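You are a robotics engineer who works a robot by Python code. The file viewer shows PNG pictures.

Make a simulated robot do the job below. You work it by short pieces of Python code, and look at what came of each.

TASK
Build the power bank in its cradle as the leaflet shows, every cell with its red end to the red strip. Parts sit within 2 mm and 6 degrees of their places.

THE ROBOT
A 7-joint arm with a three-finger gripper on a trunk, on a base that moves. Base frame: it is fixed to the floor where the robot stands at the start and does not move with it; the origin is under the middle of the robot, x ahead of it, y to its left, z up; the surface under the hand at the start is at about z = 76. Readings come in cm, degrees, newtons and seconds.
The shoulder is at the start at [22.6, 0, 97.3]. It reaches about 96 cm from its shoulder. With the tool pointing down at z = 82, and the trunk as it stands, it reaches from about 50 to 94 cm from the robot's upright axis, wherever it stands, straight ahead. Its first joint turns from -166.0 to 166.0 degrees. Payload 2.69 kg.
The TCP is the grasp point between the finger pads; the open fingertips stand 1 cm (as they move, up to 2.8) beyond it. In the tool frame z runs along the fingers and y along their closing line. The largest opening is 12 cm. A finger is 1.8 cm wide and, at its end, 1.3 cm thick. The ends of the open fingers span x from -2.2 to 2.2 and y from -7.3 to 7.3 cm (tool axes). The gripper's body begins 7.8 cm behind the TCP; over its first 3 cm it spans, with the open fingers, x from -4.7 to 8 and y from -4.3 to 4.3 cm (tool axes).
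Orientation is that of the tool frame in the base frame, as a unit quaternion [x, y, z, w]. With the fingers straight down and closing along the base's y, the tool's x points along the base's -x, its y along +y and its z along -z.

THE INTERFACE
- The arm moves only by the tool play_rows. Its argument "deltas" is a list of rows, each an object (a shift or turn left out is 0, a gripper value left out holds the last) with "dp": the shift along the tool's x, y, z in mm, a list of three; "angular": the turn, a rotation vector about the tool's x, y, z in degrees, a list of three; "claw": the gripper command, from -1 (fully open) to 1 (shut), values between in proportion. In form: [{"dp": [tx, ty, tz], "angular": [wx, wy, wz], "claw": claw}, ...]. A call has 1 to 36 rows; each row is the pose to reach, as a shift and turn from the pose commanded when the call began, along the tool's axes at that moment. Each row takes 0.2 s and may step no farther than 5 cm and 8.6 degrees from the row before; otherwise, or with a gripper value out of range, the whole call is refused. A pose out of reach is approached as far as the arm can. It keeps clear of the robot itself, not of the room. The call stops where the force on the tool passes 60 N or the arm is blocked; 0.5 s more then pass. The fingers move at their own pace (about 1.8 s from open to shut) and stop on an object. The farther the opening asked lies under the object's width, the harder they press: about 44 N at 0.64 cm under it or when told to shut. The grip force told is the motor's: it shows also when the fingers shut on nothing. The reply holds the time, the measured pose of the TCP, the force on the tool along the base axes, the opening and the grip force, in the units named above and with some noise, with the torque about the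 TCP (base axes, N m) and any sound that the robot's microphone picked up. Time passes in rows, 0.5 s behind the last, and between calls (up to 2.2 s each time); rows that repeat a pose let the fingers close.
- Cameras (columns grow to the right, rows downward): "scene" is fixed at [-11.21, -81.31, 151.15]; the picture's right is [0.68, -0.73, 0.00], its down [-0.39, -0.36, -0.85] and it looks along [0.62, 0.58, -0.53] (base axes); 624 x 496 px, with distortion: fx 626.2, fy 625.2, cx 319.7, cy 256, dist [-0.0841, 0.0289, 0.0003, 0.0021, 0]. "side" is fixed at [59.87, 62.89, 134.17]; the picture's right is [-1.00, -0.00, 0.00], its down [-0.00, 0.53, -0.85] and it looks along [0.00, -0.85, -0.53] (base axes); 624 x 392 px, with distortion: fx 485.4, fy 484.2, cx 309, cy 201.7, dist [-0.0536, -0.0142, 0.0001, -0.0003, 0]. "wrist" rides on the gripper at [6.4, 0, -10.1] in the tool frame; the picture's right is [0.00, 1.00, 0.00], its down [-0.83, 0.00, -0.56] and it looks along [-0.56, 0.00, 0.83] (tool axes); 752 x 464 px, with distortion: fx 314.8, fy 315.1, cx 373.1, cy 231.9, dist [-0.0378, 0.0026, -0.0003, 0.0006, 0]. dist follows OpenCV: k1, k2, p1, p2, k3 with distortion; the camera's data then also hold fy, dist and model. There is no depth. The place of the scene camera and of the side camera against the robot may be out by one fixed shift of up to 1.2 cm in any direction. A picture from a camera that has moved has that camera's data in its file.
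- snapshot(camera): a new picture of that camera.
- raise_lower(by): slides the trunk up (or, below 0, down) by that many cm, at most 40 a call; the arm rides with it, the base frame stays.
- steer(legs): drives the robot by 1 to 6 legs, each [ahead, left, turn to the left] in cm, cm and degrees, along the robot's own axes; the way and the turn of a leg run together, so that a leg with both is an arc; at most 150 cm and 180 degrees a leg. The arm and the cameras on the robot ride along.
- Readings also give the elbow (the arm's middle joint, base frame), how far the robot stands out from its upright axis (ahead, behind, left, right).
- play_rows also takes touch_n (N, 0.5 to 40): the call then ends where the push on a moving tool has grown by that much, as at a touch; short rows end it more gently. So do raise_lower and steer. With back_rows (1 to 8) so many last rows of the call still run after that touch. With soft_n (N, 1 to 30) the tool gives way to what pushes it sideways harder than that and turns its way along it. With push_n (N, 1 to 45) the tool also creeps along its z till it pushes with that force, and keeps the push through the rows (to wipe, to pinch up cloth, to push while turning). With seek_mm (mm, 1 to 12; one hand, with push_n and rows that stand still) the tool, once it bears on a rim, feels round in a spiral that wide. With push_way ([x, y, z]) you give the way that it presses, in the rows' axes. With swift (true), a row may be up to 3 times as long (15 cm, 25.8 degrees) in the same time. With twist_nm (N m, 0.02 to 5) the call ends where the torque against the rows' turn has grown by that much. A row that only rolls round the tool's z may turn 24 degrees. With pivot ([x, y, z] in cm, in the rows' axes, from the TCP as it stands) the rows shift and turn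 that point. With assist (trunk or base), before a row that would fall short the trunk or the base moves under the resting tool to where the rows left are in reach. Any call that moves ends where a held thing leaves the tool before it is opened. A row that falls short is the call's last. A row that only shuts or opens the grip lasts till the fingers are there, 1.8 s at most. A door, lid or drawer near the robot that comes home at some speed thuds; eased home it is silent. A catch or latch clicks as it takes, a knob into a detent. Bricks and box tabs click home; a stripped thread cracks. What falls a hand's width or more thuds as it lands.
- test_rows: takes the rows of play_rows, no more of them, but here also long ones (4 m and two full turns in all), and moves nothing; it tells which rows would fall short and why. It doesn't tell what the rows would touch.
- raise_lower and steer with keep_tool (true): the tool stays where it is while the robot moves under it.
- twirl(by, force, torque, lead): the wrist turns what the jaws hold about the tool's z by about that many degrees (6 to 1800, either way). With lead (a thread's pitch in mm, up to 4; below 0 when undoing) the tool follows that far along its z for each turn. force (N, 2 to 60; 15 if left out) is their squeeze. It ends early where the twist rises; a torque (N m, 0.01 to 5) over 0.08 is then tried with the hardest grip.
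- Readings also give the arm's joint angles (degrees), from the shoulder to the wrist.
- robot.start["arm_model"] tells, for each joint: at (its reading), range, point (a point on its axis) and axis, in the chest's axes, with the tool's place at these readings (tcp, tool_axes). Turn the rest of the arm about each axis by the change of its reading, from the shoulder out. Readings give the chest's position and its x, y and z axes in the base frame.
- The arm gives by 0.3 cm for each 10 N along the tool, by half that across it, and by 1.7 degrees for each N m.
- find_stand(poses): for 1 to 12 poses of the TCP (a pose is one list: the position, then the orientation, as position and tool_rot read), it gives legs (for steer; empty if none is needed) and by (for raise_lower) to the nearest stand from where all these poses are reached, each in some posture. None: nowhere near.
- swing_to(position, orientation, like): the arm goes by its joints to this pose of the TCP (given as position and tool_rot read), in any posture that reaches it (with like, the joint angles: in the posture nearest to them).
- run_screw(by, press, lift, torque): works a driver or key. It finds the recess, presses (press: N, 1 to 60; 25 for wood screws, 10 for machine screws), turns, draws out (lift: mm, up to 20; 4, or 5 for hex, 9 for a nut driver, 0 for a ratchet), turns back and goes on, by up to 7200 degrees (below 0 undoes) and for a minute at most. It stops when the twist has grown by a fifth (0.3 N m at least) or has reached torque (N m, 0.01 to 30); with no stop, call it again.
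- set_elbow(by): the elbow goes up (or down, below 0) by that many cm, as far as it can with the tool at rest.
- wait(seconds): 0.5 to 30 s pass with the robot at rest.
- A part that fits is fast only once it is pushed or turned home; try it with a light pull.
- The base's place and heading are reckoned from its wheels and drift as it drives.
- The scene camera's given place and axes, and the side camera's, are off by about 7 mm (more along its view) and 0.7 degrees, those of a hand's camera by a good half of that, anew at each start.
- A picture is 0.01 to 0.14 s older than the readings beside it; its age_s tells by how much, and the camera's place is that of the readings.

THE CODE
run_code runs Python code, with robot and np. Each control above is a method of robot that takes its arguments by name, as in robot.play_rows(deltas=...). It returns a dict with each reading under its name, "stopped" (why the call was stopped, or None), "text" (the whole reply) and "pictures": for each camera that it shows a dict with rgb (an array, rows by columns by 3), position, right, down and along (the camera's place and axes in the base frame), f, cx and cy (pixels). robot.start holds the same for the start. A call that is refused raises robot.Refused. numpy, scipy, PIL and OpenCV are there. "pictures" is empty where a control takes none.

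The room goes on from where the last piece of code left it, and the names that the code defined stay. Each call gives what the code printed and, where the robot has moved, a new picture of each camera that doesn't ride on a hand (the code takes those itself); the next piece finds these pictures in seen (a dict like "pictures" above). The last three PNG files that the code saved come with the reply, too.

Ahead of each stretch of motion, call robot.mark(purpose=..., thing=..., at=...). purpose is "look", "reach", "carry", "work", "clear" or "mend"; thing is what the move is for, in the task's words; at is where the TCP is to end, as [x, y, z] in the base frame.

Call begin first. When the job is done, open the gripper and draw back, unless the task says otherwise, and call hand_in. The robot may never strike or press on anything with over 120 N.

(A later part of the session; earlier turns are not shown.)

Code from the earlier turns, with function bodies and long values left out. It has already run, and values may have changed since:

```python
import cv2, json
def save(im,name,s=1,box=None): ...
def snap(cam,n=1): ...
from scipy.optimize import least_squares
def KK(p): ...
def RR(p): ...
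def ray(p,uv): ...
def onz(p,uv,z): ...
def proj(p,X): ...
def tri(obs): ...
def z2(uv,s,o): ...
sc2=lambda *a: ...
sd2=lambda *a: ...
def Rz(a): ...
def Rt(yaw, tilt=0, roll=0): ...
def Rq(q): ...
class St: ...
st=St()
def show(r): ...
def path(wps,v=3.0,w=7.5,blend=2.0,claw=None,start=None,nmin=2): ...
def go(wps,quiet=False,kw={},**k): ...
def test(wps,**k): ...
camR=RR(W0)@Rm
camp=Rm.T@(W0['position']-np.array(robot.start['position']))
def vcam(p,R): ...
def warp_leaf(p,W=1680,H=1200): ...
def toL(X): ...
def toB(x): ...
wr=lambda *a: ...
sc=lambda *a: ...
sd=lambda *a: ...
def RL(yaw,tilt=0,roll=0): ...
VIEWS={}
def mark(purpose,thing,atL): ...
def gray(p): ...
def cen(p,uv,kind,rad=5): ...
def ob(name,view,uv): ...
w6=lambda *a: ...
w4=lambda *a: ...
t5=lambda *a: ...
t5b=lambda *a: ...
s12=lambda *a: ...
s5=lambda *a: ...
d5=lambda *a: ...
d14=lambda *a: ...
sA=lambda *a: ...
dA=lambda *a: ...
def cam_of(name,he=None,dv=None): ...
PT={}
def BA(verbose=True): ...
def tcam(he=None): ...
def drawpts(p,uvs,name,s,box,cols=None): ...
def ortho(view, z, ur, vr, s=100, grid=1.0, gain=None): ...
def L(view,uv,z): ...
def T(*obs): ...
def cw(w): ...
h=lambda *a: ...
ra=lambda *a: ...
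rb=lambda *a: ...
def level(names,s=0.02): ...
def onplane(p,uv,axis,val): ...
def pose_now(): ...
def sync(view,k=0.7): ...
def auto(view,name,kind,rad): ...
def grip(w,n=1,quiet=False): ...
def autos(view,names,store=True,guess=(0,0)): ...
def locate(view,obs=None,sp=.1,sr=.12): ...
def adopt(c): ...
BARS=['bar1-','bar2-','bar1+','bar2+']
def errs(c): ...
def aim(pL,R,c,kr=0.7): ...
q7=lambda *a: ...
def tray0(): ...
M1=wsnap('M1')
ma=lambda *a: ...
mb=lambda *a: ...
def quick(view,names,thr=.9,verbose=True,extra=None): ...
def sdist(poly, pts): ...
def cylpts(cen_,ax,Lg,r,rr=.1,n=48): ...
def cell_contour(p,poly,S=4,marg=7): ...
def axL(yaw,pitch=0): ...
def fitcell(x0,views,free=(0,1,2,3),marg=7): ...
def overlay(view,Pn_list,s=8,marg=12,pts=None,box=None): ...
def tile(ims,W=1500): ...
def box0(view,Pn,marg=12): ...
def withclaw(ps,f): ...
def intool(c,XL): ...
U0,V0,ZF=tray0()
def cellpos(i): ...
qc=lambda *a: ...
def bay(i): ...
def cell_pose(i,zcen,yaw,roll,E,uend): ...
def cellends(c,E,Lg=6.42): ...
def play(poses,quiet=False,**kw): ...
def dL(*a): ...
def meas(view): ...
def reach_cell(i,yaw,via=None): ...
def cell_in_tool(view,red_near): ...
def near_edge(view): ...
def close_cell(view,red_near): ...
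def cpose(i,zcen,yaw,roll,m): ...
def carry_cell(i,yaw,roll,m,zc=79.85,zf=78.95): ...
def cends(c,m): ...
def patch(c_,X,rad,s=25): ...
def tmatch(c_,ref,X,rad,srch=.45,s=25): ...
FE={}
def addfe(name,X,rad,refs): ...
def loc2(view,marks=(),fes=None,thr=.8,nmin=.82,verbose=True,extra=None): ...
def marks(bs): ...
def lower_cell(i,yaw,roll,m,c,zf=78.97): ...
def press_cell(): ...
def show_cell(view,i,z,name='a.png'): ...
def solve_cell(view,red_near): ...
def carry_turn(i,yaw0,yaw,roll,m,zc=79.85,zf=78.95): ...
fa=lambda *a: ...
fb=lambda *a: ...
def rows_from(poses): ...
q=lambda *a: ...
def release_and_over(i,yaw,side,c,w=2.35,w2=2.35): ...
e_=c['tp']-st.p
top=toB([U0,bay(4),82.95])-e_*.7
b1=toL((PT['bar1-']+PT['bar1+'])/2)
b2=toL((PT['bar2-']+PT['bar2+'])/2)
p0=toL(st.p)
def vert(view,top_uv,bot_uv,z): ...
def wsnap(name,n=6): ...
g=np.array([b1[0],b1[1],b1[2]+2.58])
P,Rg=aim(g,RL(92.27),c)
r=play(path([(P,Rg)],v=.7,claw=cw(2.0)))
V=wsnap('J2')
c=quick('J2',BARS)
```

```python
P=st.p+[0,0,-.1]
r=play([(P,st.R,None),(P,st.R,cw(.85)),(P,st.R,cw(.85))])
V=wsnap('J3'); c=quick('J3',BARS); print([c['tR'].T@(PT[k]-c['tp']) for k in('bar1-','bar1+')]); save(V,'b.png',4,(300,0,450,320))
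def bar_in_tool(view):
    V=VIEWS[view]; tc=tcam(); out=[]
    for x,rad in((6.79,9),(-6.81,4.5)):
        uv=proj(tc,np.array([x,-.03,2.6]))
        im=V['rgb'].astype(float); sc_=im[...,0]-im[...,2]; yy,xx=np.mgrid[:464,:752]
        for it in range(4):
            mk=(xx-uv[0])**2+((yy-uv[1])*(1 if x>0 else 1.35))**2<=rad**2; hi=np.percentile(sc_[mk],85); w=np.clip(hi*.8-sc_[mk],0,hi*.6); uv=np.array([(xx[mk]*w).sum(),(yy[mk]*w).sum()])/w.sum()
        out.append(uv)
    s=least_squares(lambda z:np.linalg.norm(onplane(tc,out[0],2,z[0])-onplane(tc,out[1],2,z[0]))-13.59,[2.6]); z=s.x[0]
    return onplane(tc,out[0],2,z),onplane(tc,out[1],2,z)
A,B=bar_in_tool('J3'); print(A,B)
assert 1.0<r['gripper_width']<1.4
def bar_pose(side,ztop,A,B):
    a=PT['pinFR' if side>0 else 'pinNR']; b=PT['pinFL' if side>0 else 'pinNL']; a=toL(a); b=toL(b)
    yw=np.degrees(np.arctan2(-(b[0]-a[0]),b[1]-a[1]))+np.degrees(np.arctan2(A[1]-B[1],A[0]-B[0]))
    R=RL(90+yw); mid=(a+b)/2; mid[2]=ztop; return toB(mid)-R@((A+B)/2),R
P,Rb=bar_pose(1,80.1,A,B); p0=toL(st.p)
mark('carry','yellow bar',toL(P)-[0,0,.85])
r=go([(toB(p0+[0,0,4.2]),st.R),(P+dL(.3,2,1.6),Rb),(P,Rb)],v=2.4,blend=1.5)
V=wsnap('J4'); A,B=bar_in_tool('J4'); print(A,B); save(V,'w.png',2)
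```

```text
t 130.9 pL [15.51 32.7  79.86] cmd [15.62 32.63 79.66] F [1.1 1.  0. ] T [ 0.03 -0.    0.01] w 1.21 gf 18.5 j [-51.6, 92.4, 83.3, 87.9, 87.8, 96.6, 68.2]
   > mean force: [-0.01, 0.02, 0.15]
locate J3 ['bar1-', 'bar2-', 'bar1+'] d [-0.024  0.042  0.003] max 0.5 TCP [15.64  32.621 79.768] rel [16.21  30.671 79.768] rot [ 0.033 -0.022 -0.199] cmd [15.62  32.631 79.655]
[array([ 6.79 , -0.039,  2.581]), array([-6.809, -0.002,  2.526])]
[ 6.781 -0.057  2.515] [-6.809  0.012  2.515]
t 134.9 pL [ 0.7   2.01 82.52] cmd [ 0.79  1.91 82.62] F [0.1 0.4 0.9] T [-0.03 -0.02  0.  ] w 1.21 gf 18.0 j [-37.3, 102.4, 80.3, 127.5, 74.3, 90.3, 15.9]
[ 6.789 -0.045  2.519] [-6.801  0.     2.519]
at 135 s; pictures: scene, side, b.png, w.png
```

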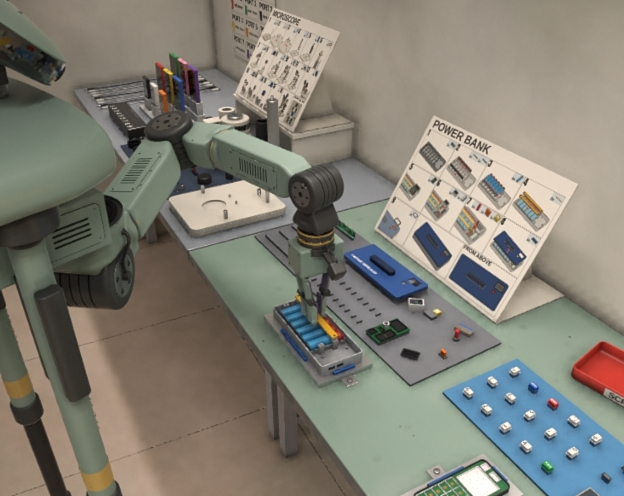

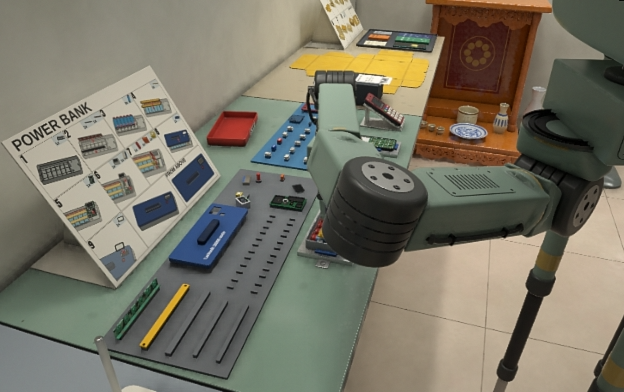

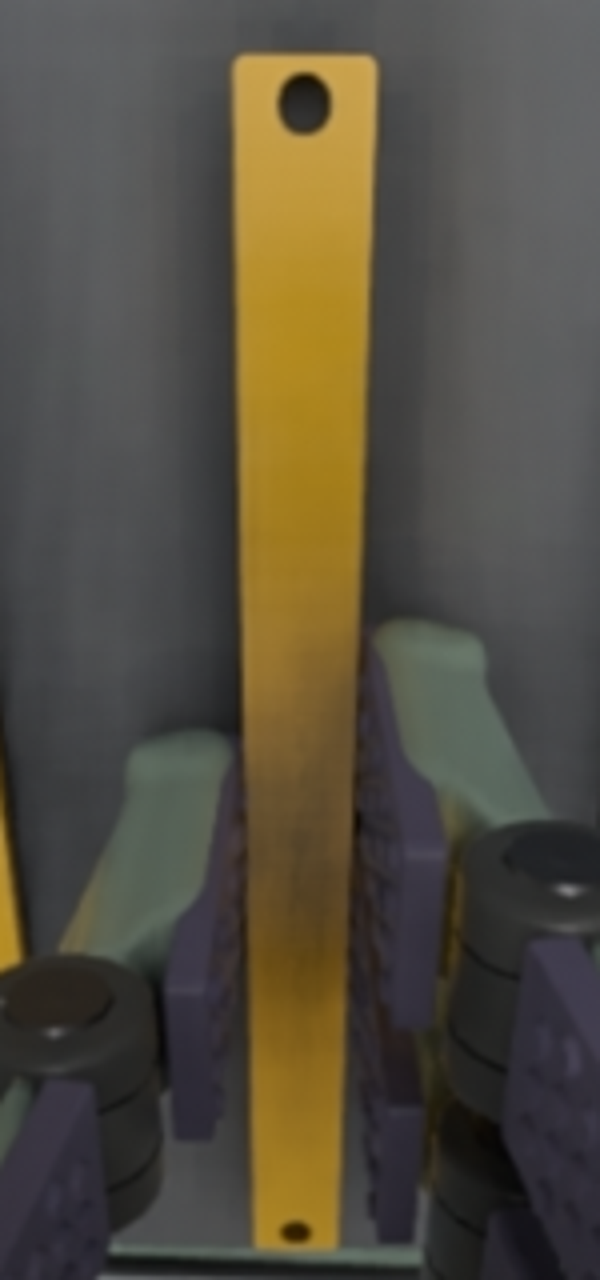

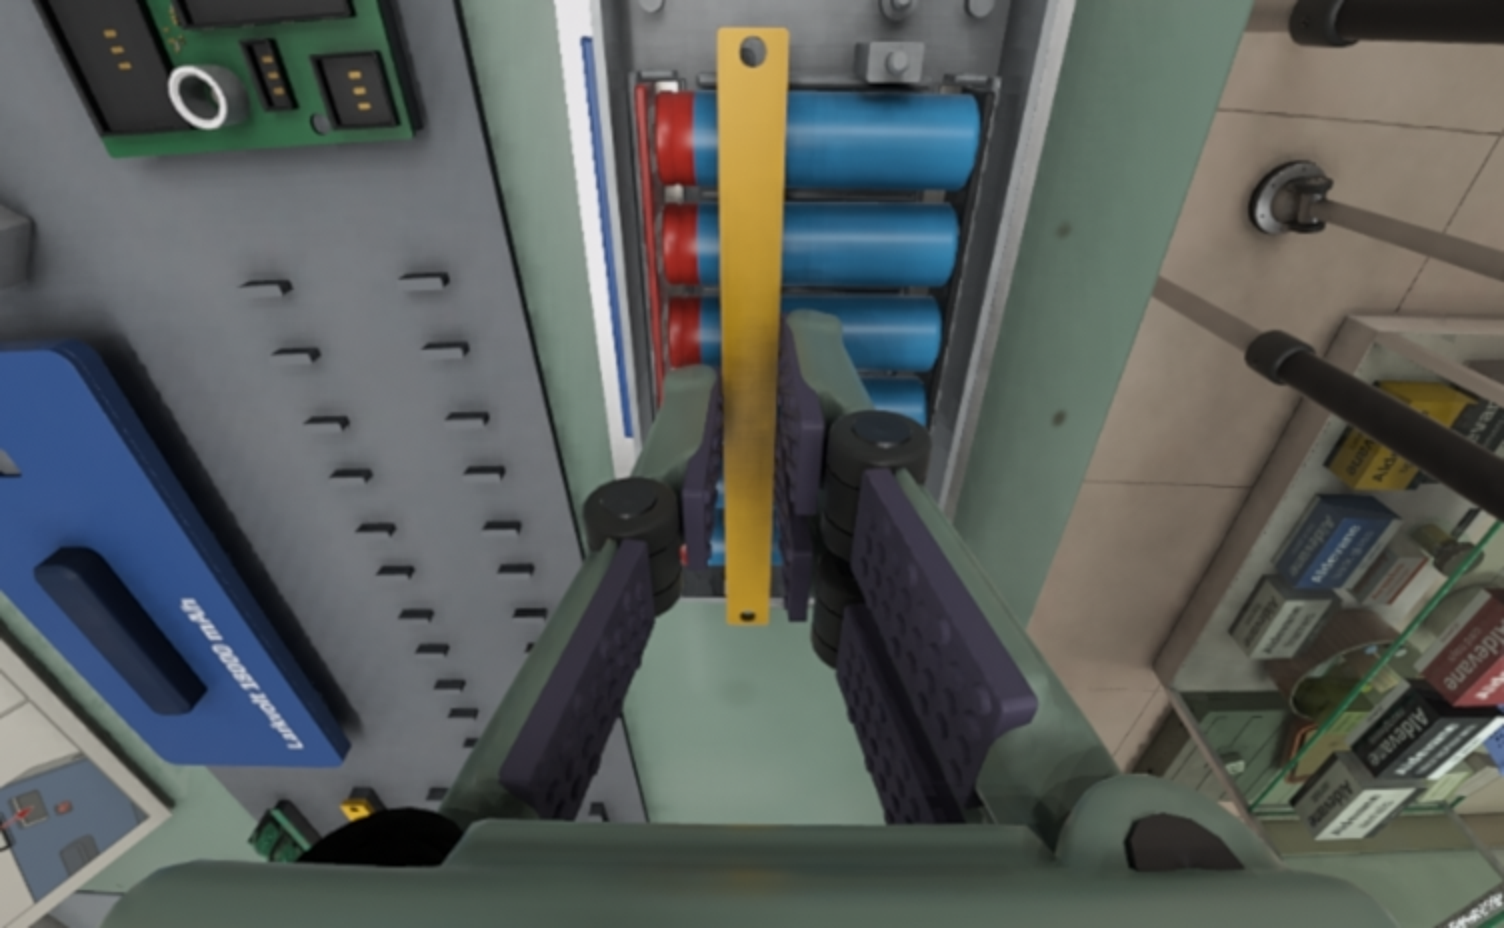

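```python
for k in('pinNR','pinFR','pinPCB','bossN','bossF'): FE[k][2].extend(['R4','T1'])
FE['spot2'][2].append('R4')
addfe('tube',PT['tube'],.6,['R4','T1']); addfe('pcbFL',PT['pcbFL'],.4,['R4','T1']); addfe('pcbNL',PT['pcbNL'],.4,['R4','T1'])
c=loc2('J4',['gDisp','gFuse','gLed'])
def bar_err(c,side):
    out=[]
    for X,k in((A,'pinFR' if side>0 else 'pinNR'),(B,'pinFL' if side>0 else 'pinNL')):
        out.append((toL(c['tp']+c['tR']@X)-toL(PT[k])*[1,1,0]).round(3))
    return out
print(bar_err(c,1))
V=VIEWS['J4']; drawpts(V,[proj(c,PT[k]) for k in('pinFR','pinNR','pinFL')],'a.png',10,(350,0,470,55))
```

```text
loc J4 spot spot2 tube pcbNL gDisp gFuse gLed | d [-0.05  0.04  0.05] max 0.2 rel [ 1.221 -0.116 82.553] err [-0.14 -0.08 -0.06] rot [0.15 0.03 0.29]
[array([-0.121, -0.089, 80.016]), array([-0.166, -0.072, 80.052])]
at 135 s; pictures: a.png
```

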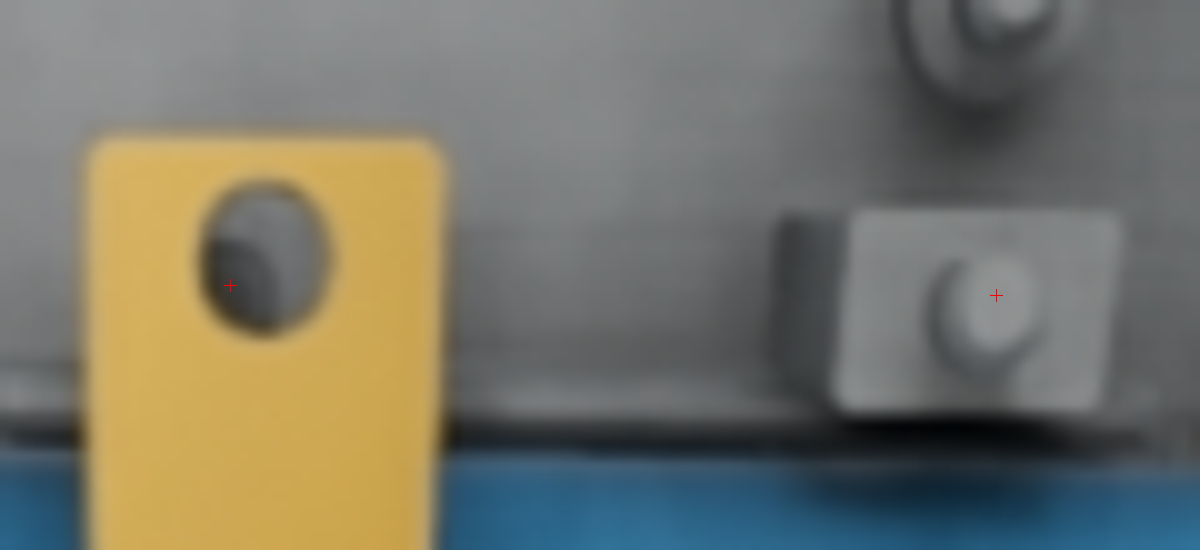

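```python
st.p=st.p+.4*(c['tp']-st.p)
Pb,Rb=bar_pose(1,79.58,A,B); P,Rg=aim(toL(Pb),Rb,c)
r=play([((P+st.p)/2,Rg,None),(P,Rg,None)])
V=wsnap('J5'); c=loc2('J5',['gDisp','gFuse','gLed']); print(bar_err(c,1))
drawpts(V,[proj(c,PT[k]) for k in('pinFR','pinNR','pinFL')],'a.png',10,(350,0,470,55))
```

```text
t 135.6 pL [ 0.9   1.98 82.1 ] cmd [ 0.88  1.97 82.14] F [0.2 0.1 0.2] T [ 0.03  0.02 -0.02] w 1.21 gf 18.4 j [-37.3, 102.0, 80.8, 127.3, 74.9, 90.1, 16.7]
loc J5 spot spot2 tube pcbNL gDisp gFuse gLed | d [ 0.01 -0.    0.05] max 0.3 rel [ 1.423 -0.074 82.189] err [-0.03 -0.09  0.05] rot [ 0.3   0.01 -0.15]
[array([ 0.018, -0.044, 79.647]), array([ 0.102, -0.028, 79.693])]
at 136 s; pictures: scene, side, a.png
```

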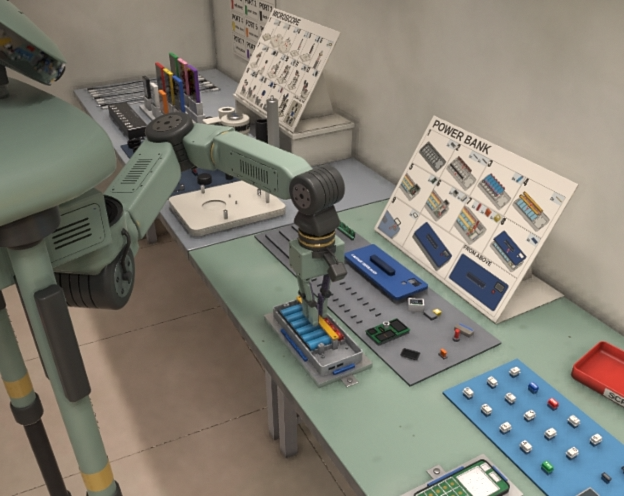

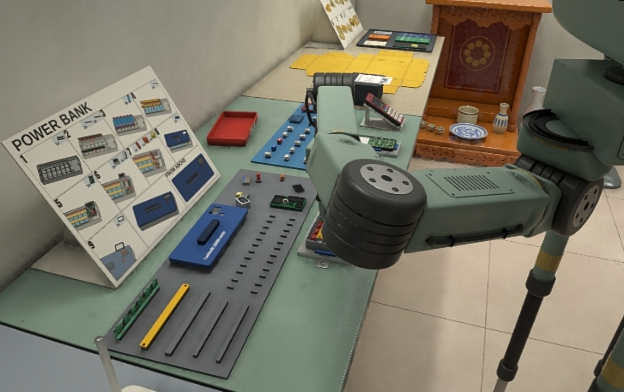

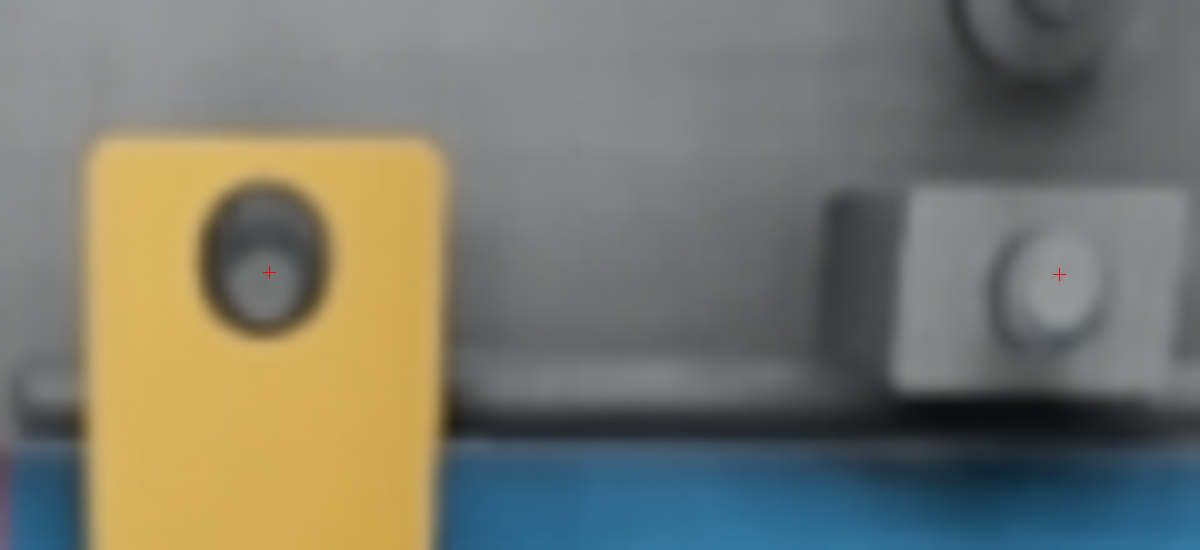

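```python
Rg=Rz(.2)@st.R; P=st.p+dL(-.04,.07,0)
r=play([(P+[0,0,-.08],Rg,None),(P+[0,0,-.22],Rg,None),(P+[0,0,-.34],Rg,None)],touch_n=4)
V=wsnap('J6'); c=loc2('J6',['gDisp','gFuse','gLed']); A,B=bar_in_tool('J6'); print(A,B,bar_err(c,1))
save(tile([cv2.resize(V['rgb'][5:50,350:405],None,fx=12,fy=12,interpolation=cv2.INTER_CUBIC),cv2.resize(V['rgb'][280:325,350:400],None,fx=12,fy=12,interpolation=cv2.INTER_CUBIC)]),'a.png')
```

```text
t 136.5 pL [ 0.86  2.09 81.95] cmd [ 0.84  2.04 81.8 ] F [-0.6  0.  -0.9] T [-0.01 -0.01 -0.04] w 1.21 gf 18.4 j [-37.5, 101.8, 81.2, 127.5, 75.3, 89.8, 16.3]
loc J6 spot spot2 tube pcbNL gDisp gFuse gLed | d [ 0.09  0.   -0.04] max 0.5 rel [ 1.406  0.035 81.864] err [-0.   -0.05  0.07] rot [0.17 0.08 0.1 ]
[ 6.789 -0.045  2.531] [-6.801 -0.006  2.531] [array([ 0.053,  0.06 , 79.326]), array([ 0.034,  0.076, 79.341])]
at 136 s; pictures: scene, side, a.png
```

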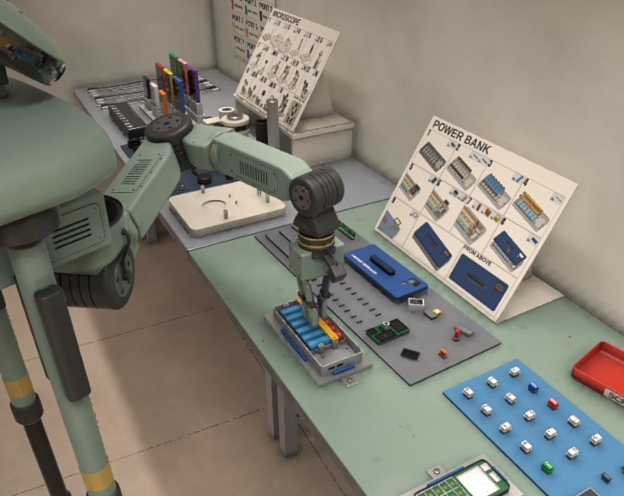

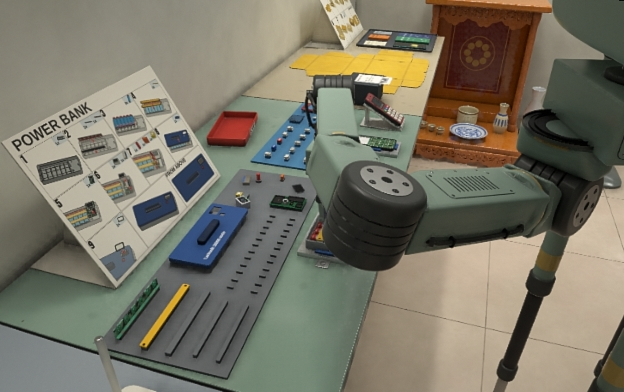

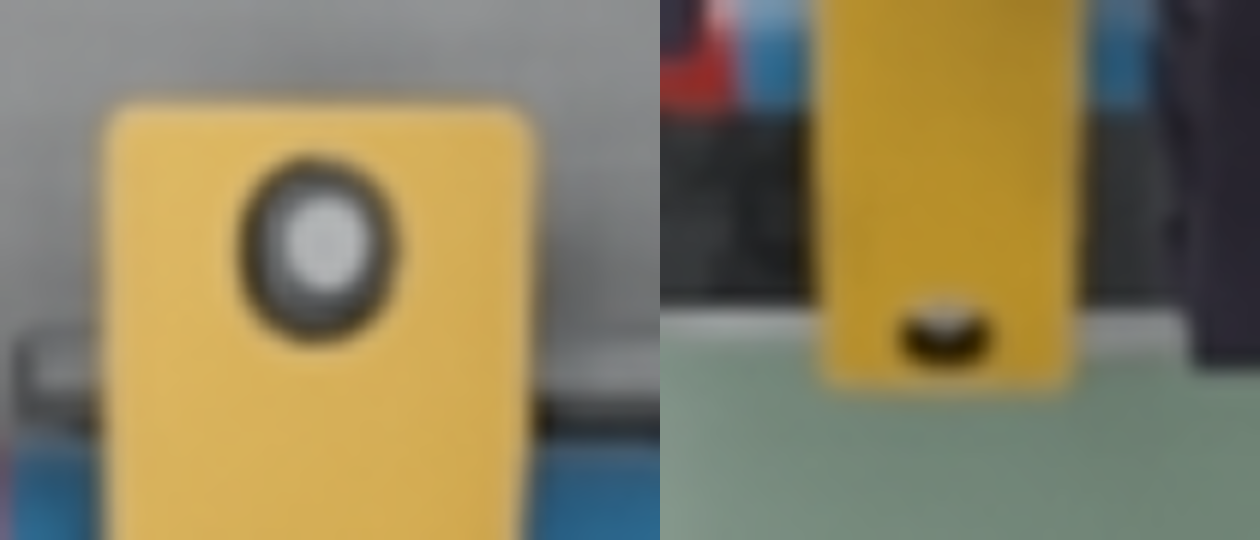

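```python
P=st.p+[0,0,-.08]
r=play([(P,st.R,None),(P,st.R,cw(1.9))])
V=wsnap('J7'); c=loc2('J7',['gDisp','gFuse','gLed'])
def bar_now(view,side):
    c=cam_of(view); V=VIEWS[view]; out=[]; im=V['rgb'].astype(float); sc_=im[...,0]-im[...,2]
    # bar ends along its middle line
    for k,sg in(('pinFR' if side>0 else 'pinNR',-1),('pinFL' if side>0 else 'pinNL',1)):
        X=toL(PT[k]); e=[]
        for du in(-.35,.35):
            vs=np.linspace(X[1]-sg*.1,X[1]+sg*1.0,111); uv=proj(c,toB(np.c_[np.full(111,X[0]+du),vs,np.full(111,79.1)])).astype(np.float32)
            a=cv2.remap(sc_.astype(np.float32),uv[None,:,0].copy(),uv[None,:,1].copy(),cv2.INTER_LINEAR)[0]; e.append(vs[np.argmax(a<a[:5].mean()/2)]-X[1])
        out.append(np.round(e,2))
    return out
print(bar_now('J6',1),bar_now('J7',1))
save(tile([cv2.resize(V['rgb'][5:50,350:405],None,fx=12,fy=12,interpolation=cv2.INTER_CUBIC),cv2.resize(V['rgb'][280:325,350:400],None,fx=12,fy=12,interpolation=cv2.INTER_CUBIC)]),'a.png')
```

```text
t 137.1 pL [ 0.85  2.07 81.98] cmd [ 0.84  2.04 81.72] F [-0.7  0.2  3.3] T [0.   0.   0.03] w 1.84 gf 0.0 j [-37.5, 101.9, 81.2, 127.6, 75.3, 89.8, 16.2]
loc J7 spot spot2 tube pcbNL gDisp gFuse gLed | d [ 0.08 -0.   -0.03] max 0.4 rel [ 1.383  0.024 81.896] err [-0.03 -0.06  0.18] rot [0.2  0.02 0.19]
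[array([-0.3, -0.3]), array([0.71, 0.72])] [array([-0.3, -0.3]), array([0.63, 0.63])]
at 137 s; pictures: scene, side, a.png
```

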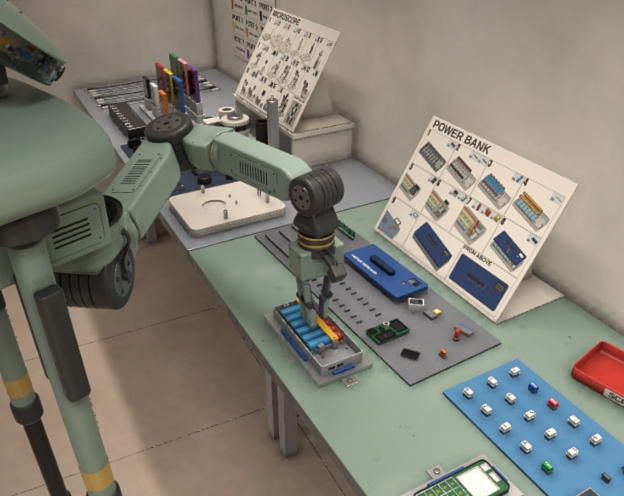

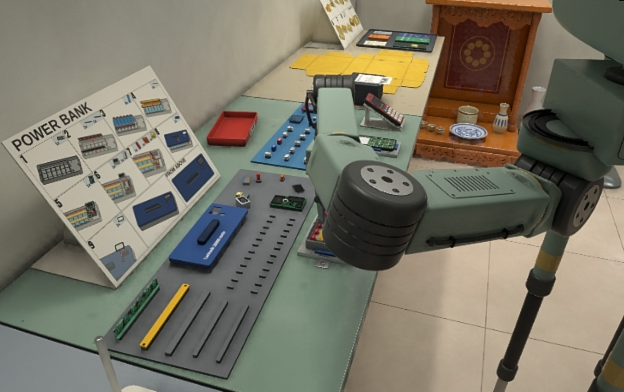

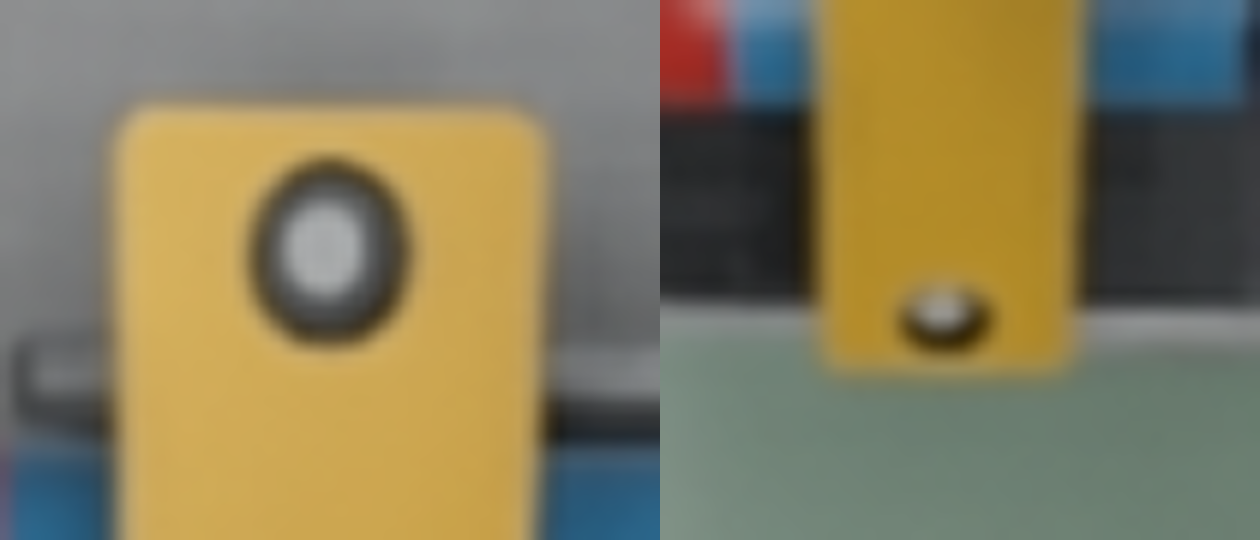

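```python
mark('work','yellow bar',toL(st.p)+[0,0,.3])
P=st.p.copy(); P[2]=82.6
r=play([(P-[0,0,.35],st.R,None),(P,st.R,None),(P,st.R,cw(.7))])
r=play([(P-[0,0,z],st.R,None) for z in(.25,.45,.62,.78,.9)],touch_n=12)
V=wsnap('J8'); c=loc2('J8',['gDisp','gFuse','gLed']); print(bar_now('J8',1))
save(tile([cv2.resize(V['rgb'][5:50,350:405],None,fx=12,fy=12,interpolation=cv2.INTER_CUBIC),cv2.resize(V['rgb'][280:325,350:400],None,fx=12,fy=12,interpolation=cv2.INTER_CUBIC)]),'a.png')
```

```text
t 138.3 pL [ 0.86  2.11 82.65] cmd [ 0.84  2.04 82.6 ] F [ 0.2  0.4 -0.3] T [-0.02 -0.01  0.02] w 0.71 gf 0.0 j [-37.6, 102.3, 80.2, 127.3, 74.3, 90.3, 16.3]
t 139.6 pL [ 0.76  2.14 82.11] cmd [ 0.84  2.04 81.7 ] F [-0.2  1.3 10.9] T [0.04 0.02 0.01] w 0.71 gf 0.2 j [-37.5, 102.0, 81.0, 127.5, 75.1, 89.8, 16.2]
   > heard: snap
loc J8 spot spot2 tube pcbNL gDisp gFuse gLed | d [-0.09  0.01 -0.01] max 0.3 rel [ 1.392  0.024 82.105] err [-0.02 -0.06  0.4 ] rot [ 0.19 -0.1   0.18]
[array([-0.31, -0.31]), array([0.51, 0.52])]
at 140 s; pictures: scene, side, a.png
```

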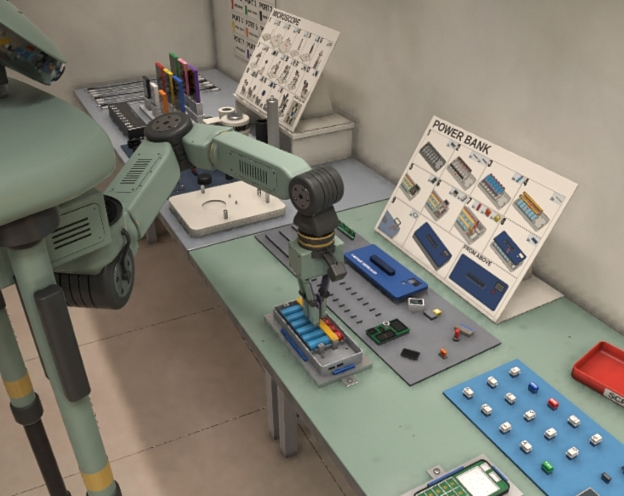

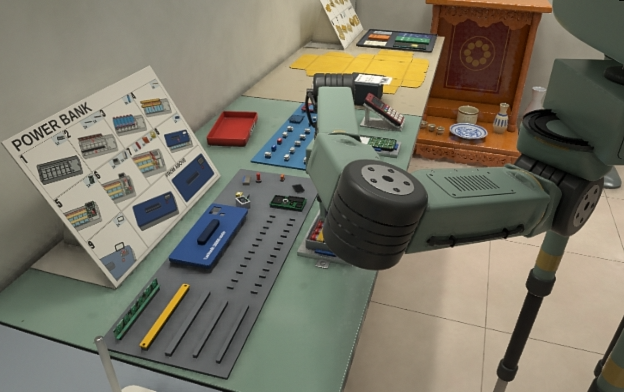

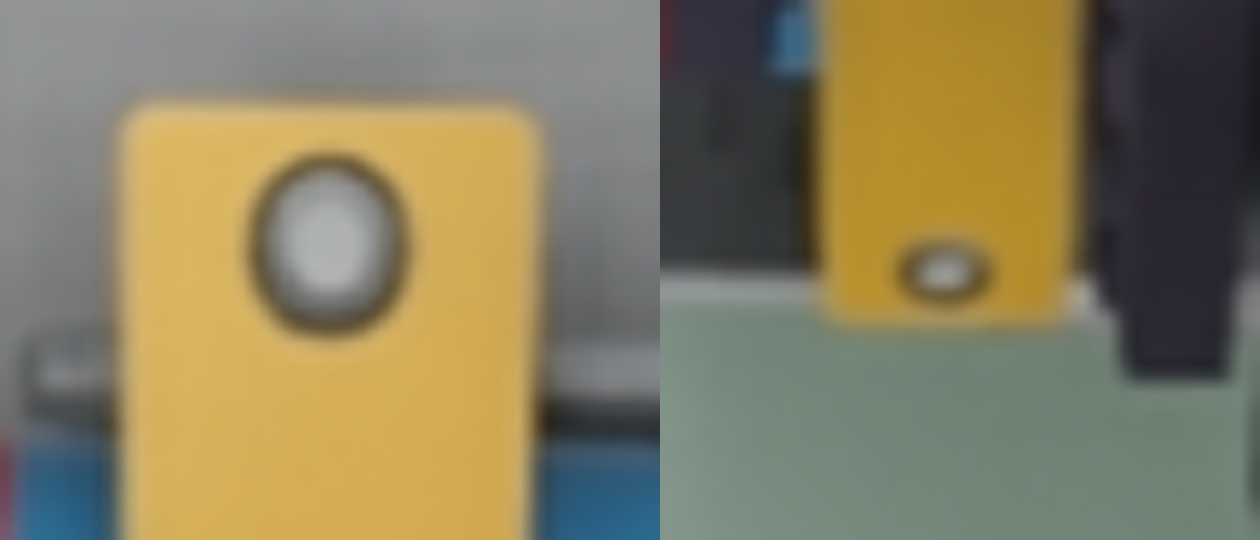

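```python
def side_ortho(view,u,vr,zr,s=150):
    p=cam_of(view); zs=zr[1]-np.arange(int((zr[1]-zr[0])*s))/s; vs=vr[1]-np.arange(int((vr[1]-vr[0])*s))/s
    V_,Z_=np.meshgrid(vs,zs); uv=proj(p,toB(np.stack([np.full_like(V_,u),V_,Z_],-1))).astype(np.float32); im=cv2.remap(p['rgb'],uv[...,0],uv[...,1],cv2.INTER_CUBIC)
    for z in np.arange(np.ceil(zr[0]*4)/4,zr[1],.25):
        y=int(round((zr[1]-z)*s)); cv2.line(im,(0,y),(30,y),(255,255,0),1); cv2.putText(im,f'{z:g}',(32,y+4),0,.4,(255,255,0),1)
    return im
save(tile([side_ortho('E5',U0+3.33,(V0-2.5,V0+.5),(76.5,79)),side_ortho('M3',U0+3.33,(V0-7,V0-4),(76.5,79)),side_ortho('E3',U0+3.33,(V0+4,V0+7),(76.5,79)),side_ortho('F3',U0-3.31,(V0+4,V0+7),(76.5,79)),side_ortho('F5',U0-3.31,(V0-.5,V0+2.5),(76.5,79)),side_ortho('F6',U0-3.31,(V0-.5,V0+2.5),(76.5,79))],1400),'a.png')
```

```text
at 140 s; pictures: a.png
```

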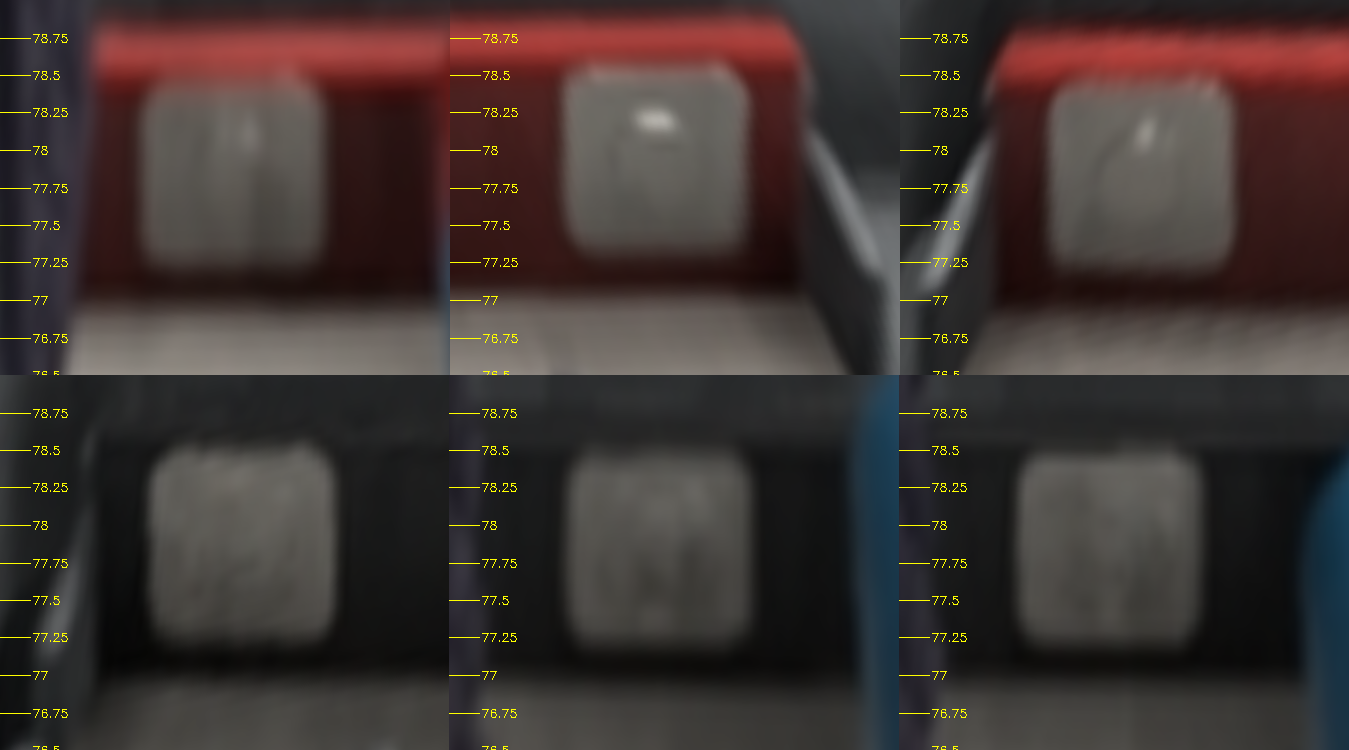

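```python
mark('reach','yellow bar',[b2[0],b2[1],79.8]); p0=toL(st.p); g=np.array([b2[0],b2[1],b2[2]+2.58])
r=go([(toB([p0[0],p0[1],84]),st.R),(toB([b2[0],b2[1]-1,83.5]),RL(92.3)),(toB(g+[0,0,1]),RL(92.3)),(toB(g),RL(92.3))],v=2.6,w=8,blend=1.2,claw=cw(2.2))
V=wsnap('K1'); A,B=bar_in_tool('K1'); print(A,B); save(V,'b.png',3,(300,0,450,320))
```

```text
t 143.6 pL [19.55 32.98 80.01] cmd [19.66 32.78 79.79] F [ 0.5 -0.  -0.4] T [-0.01 -0.01 -0.02] w 2.19 gf 0.0 j [-45.0, 96.0, 87.5, 77.3, 84.7, 94.0, 72.2]
   > heard: pop
[6.811 0.025 2.724] [-6.779  0.015  2.724]
at 144 s; pictures: scene, side, b.png
```

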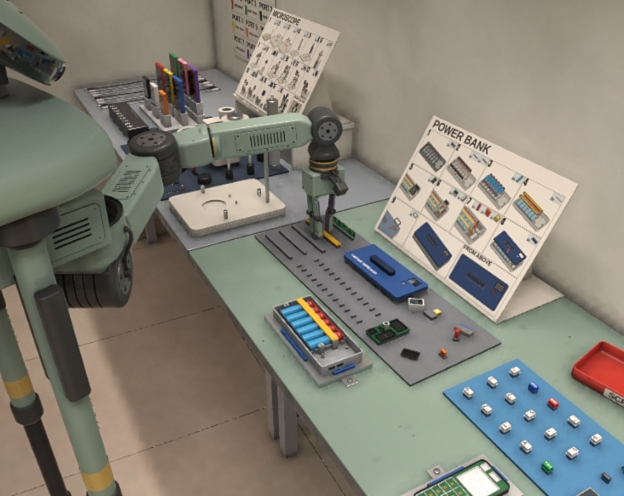

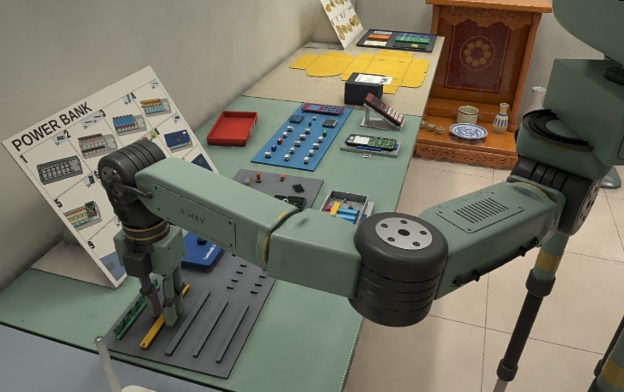

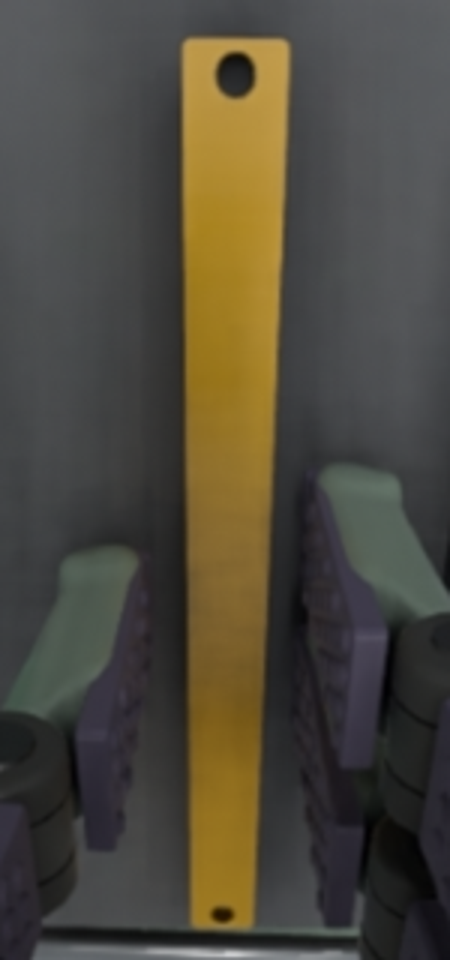

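```python
S4=snap('scene',10); save(S4,'a.png',14,(270,290,370,375))
P=st.p+st.R@np.array([0,.04,A[2]-2.57])
r=play([(P,st.R,cw(1.8)),(P,st.R,cw(.85)),(P,st.R,cw(.85))])
V=wsnap('K2'); A,B=bar_in_tool('K2'); print(A,B)
assert 1.0<r['gripper_width']<1.4
P,Rb=bar_pose(-1,80.1,A,B); p0=toL(st.p)
mark('carry','yellow bar',toL(P)-[0,0,.8])
r=go([(toB(p0+[0,0,4.2]),st.R),(P+dL(.3,2,1.6),Rb),(P,Rb)],v=2.4,blend=1.5)
V=wsnap('K3'); A,B=bar_in_tool('K3'); c=loc2('K3',['gDisp','gFuse','gLed']); print(A,B,bar_err(c,-1),bar_now('K3',1)); save(V,'w.png',4,(250,0,500,330))
```

```text
t 144.7 pL [19.72 32.81 79.79] cmd [19.62 32.78 79.63] F [-1.2  0.6  0. ] T [-0.01  0.01  0.03] w 1.21 gf 18.0 j [-45.0, 95.9, 87.6, 77.3, 84.9, 93.8, 72.1]
   > mean force: [0.31, 0.01, -0.16]
[ 6.784 -0.049  2.554] [-6.806  0.005  2.554]
t 149.2 pL [-2.16  2.09 82.79] cmd [-2.01  1.91 82.65] F [ 0.1 -0.3  0.9] T [-0.06 -0.02 -0.01] w 1.21 gf 17.8 j [-39.5, 102.9, 79.1, 132.5, 73.4, 89.2, 13.0]
loc K3 spot spot2 tube pcbNL gFuse gLed | d [-0.11 -0.04 -0.14] max 0.6 rel [-1.512 -0.04  82.706] err [-0.07 -0.    0.05] rot [ 0.05 -0.13  0.08]
[ 6.793 -0.04   2.561] [-6.797 -0.007  2.561] [array([-0.068, -0.013, 80.14 ]), array([-0.065, -0.003, 80.151])] [array([-0.31, -0.31]), array([ 0.22, -0.1 ])]
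at 149 s; pictures: scene, side, a.png, w.png
```

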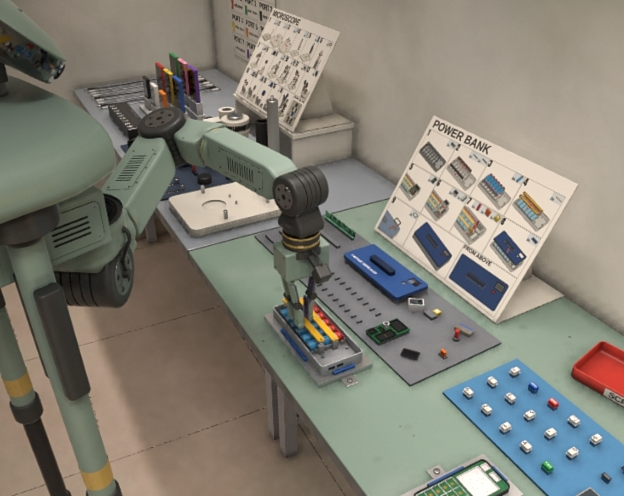

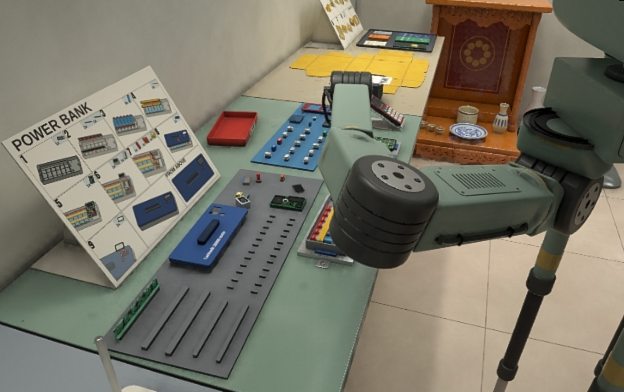

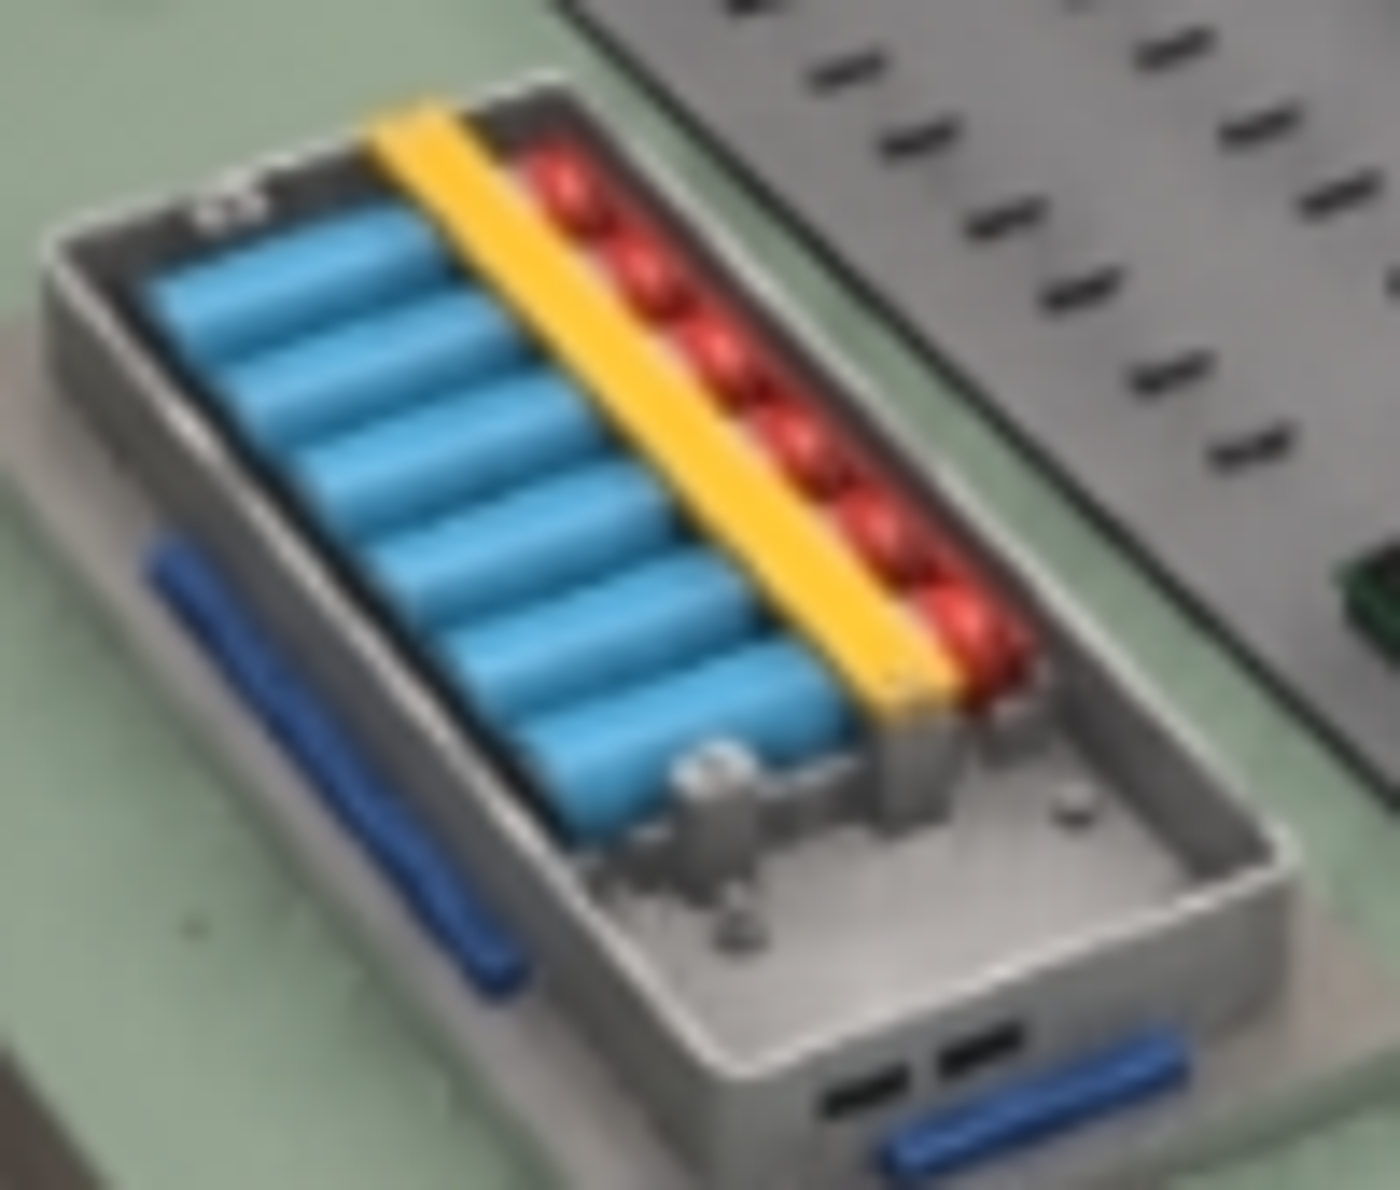

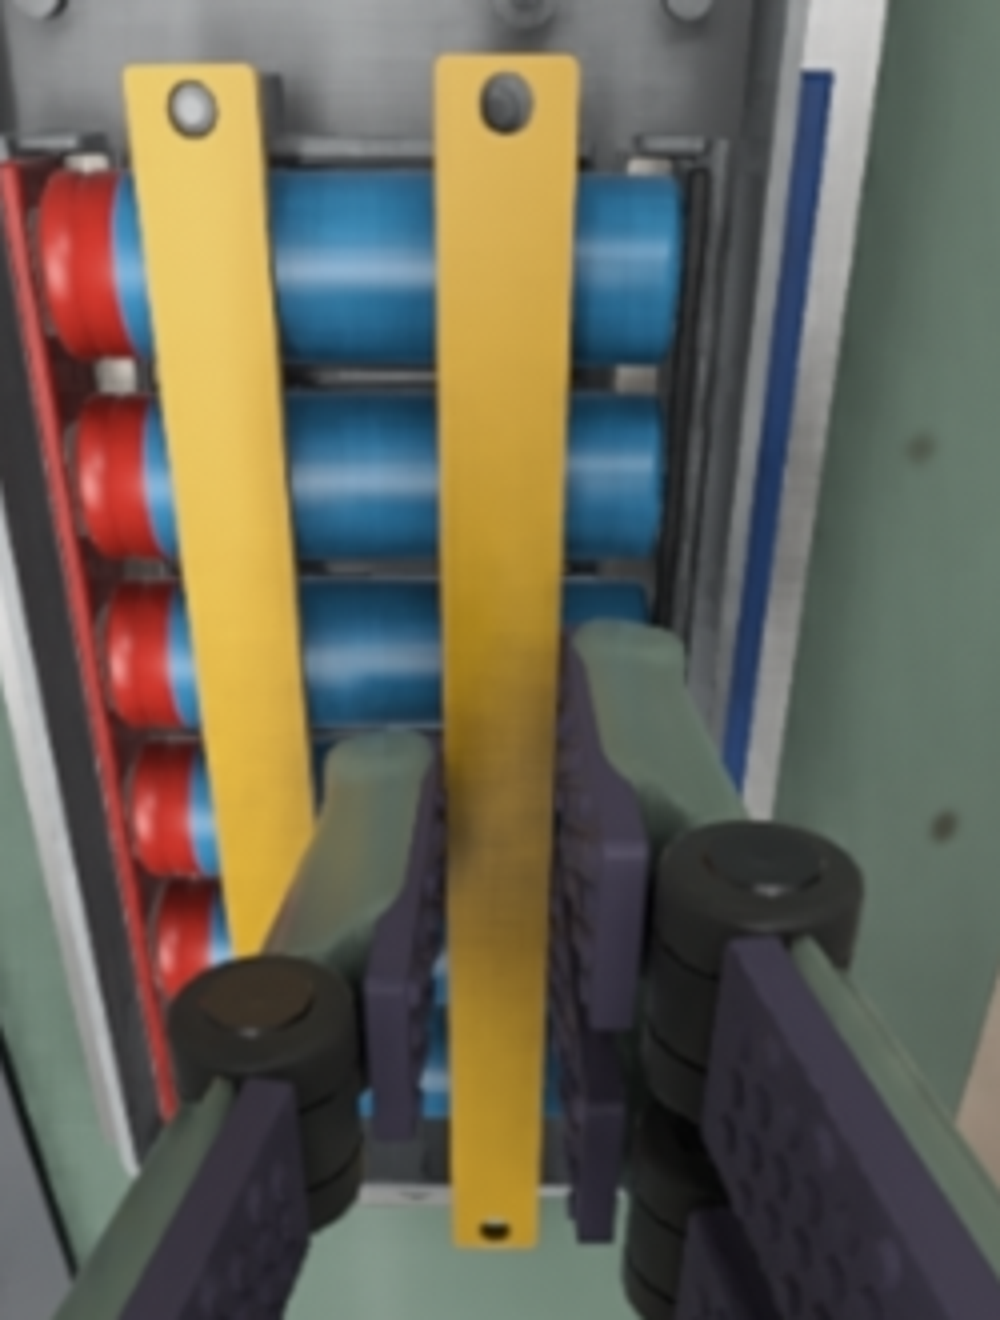

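```python
import inspect
print(toL(st.p), st.r['opening'] if 'opening' in st.r else st.r.keys())
wsnap('K4')
save(VIEWS['K4']['rgb'],'w.png',2)
```

```text
[-2.009  1.912 82.654] dict_keys(['stopped', 'text', 'time', 'position', 'tool_rot', 'force', 'wrist_torque', 'gripper_width', 'gripper_force', 'joint angles', 'elbow', "joints allow a turn about the tool's z of", 'trunk travel left (down, up)', 'robot x, y, heading', 'stands out', 'chest position', 'chest axes', 'pictures'])
at 149 s; pictures: w.png
```

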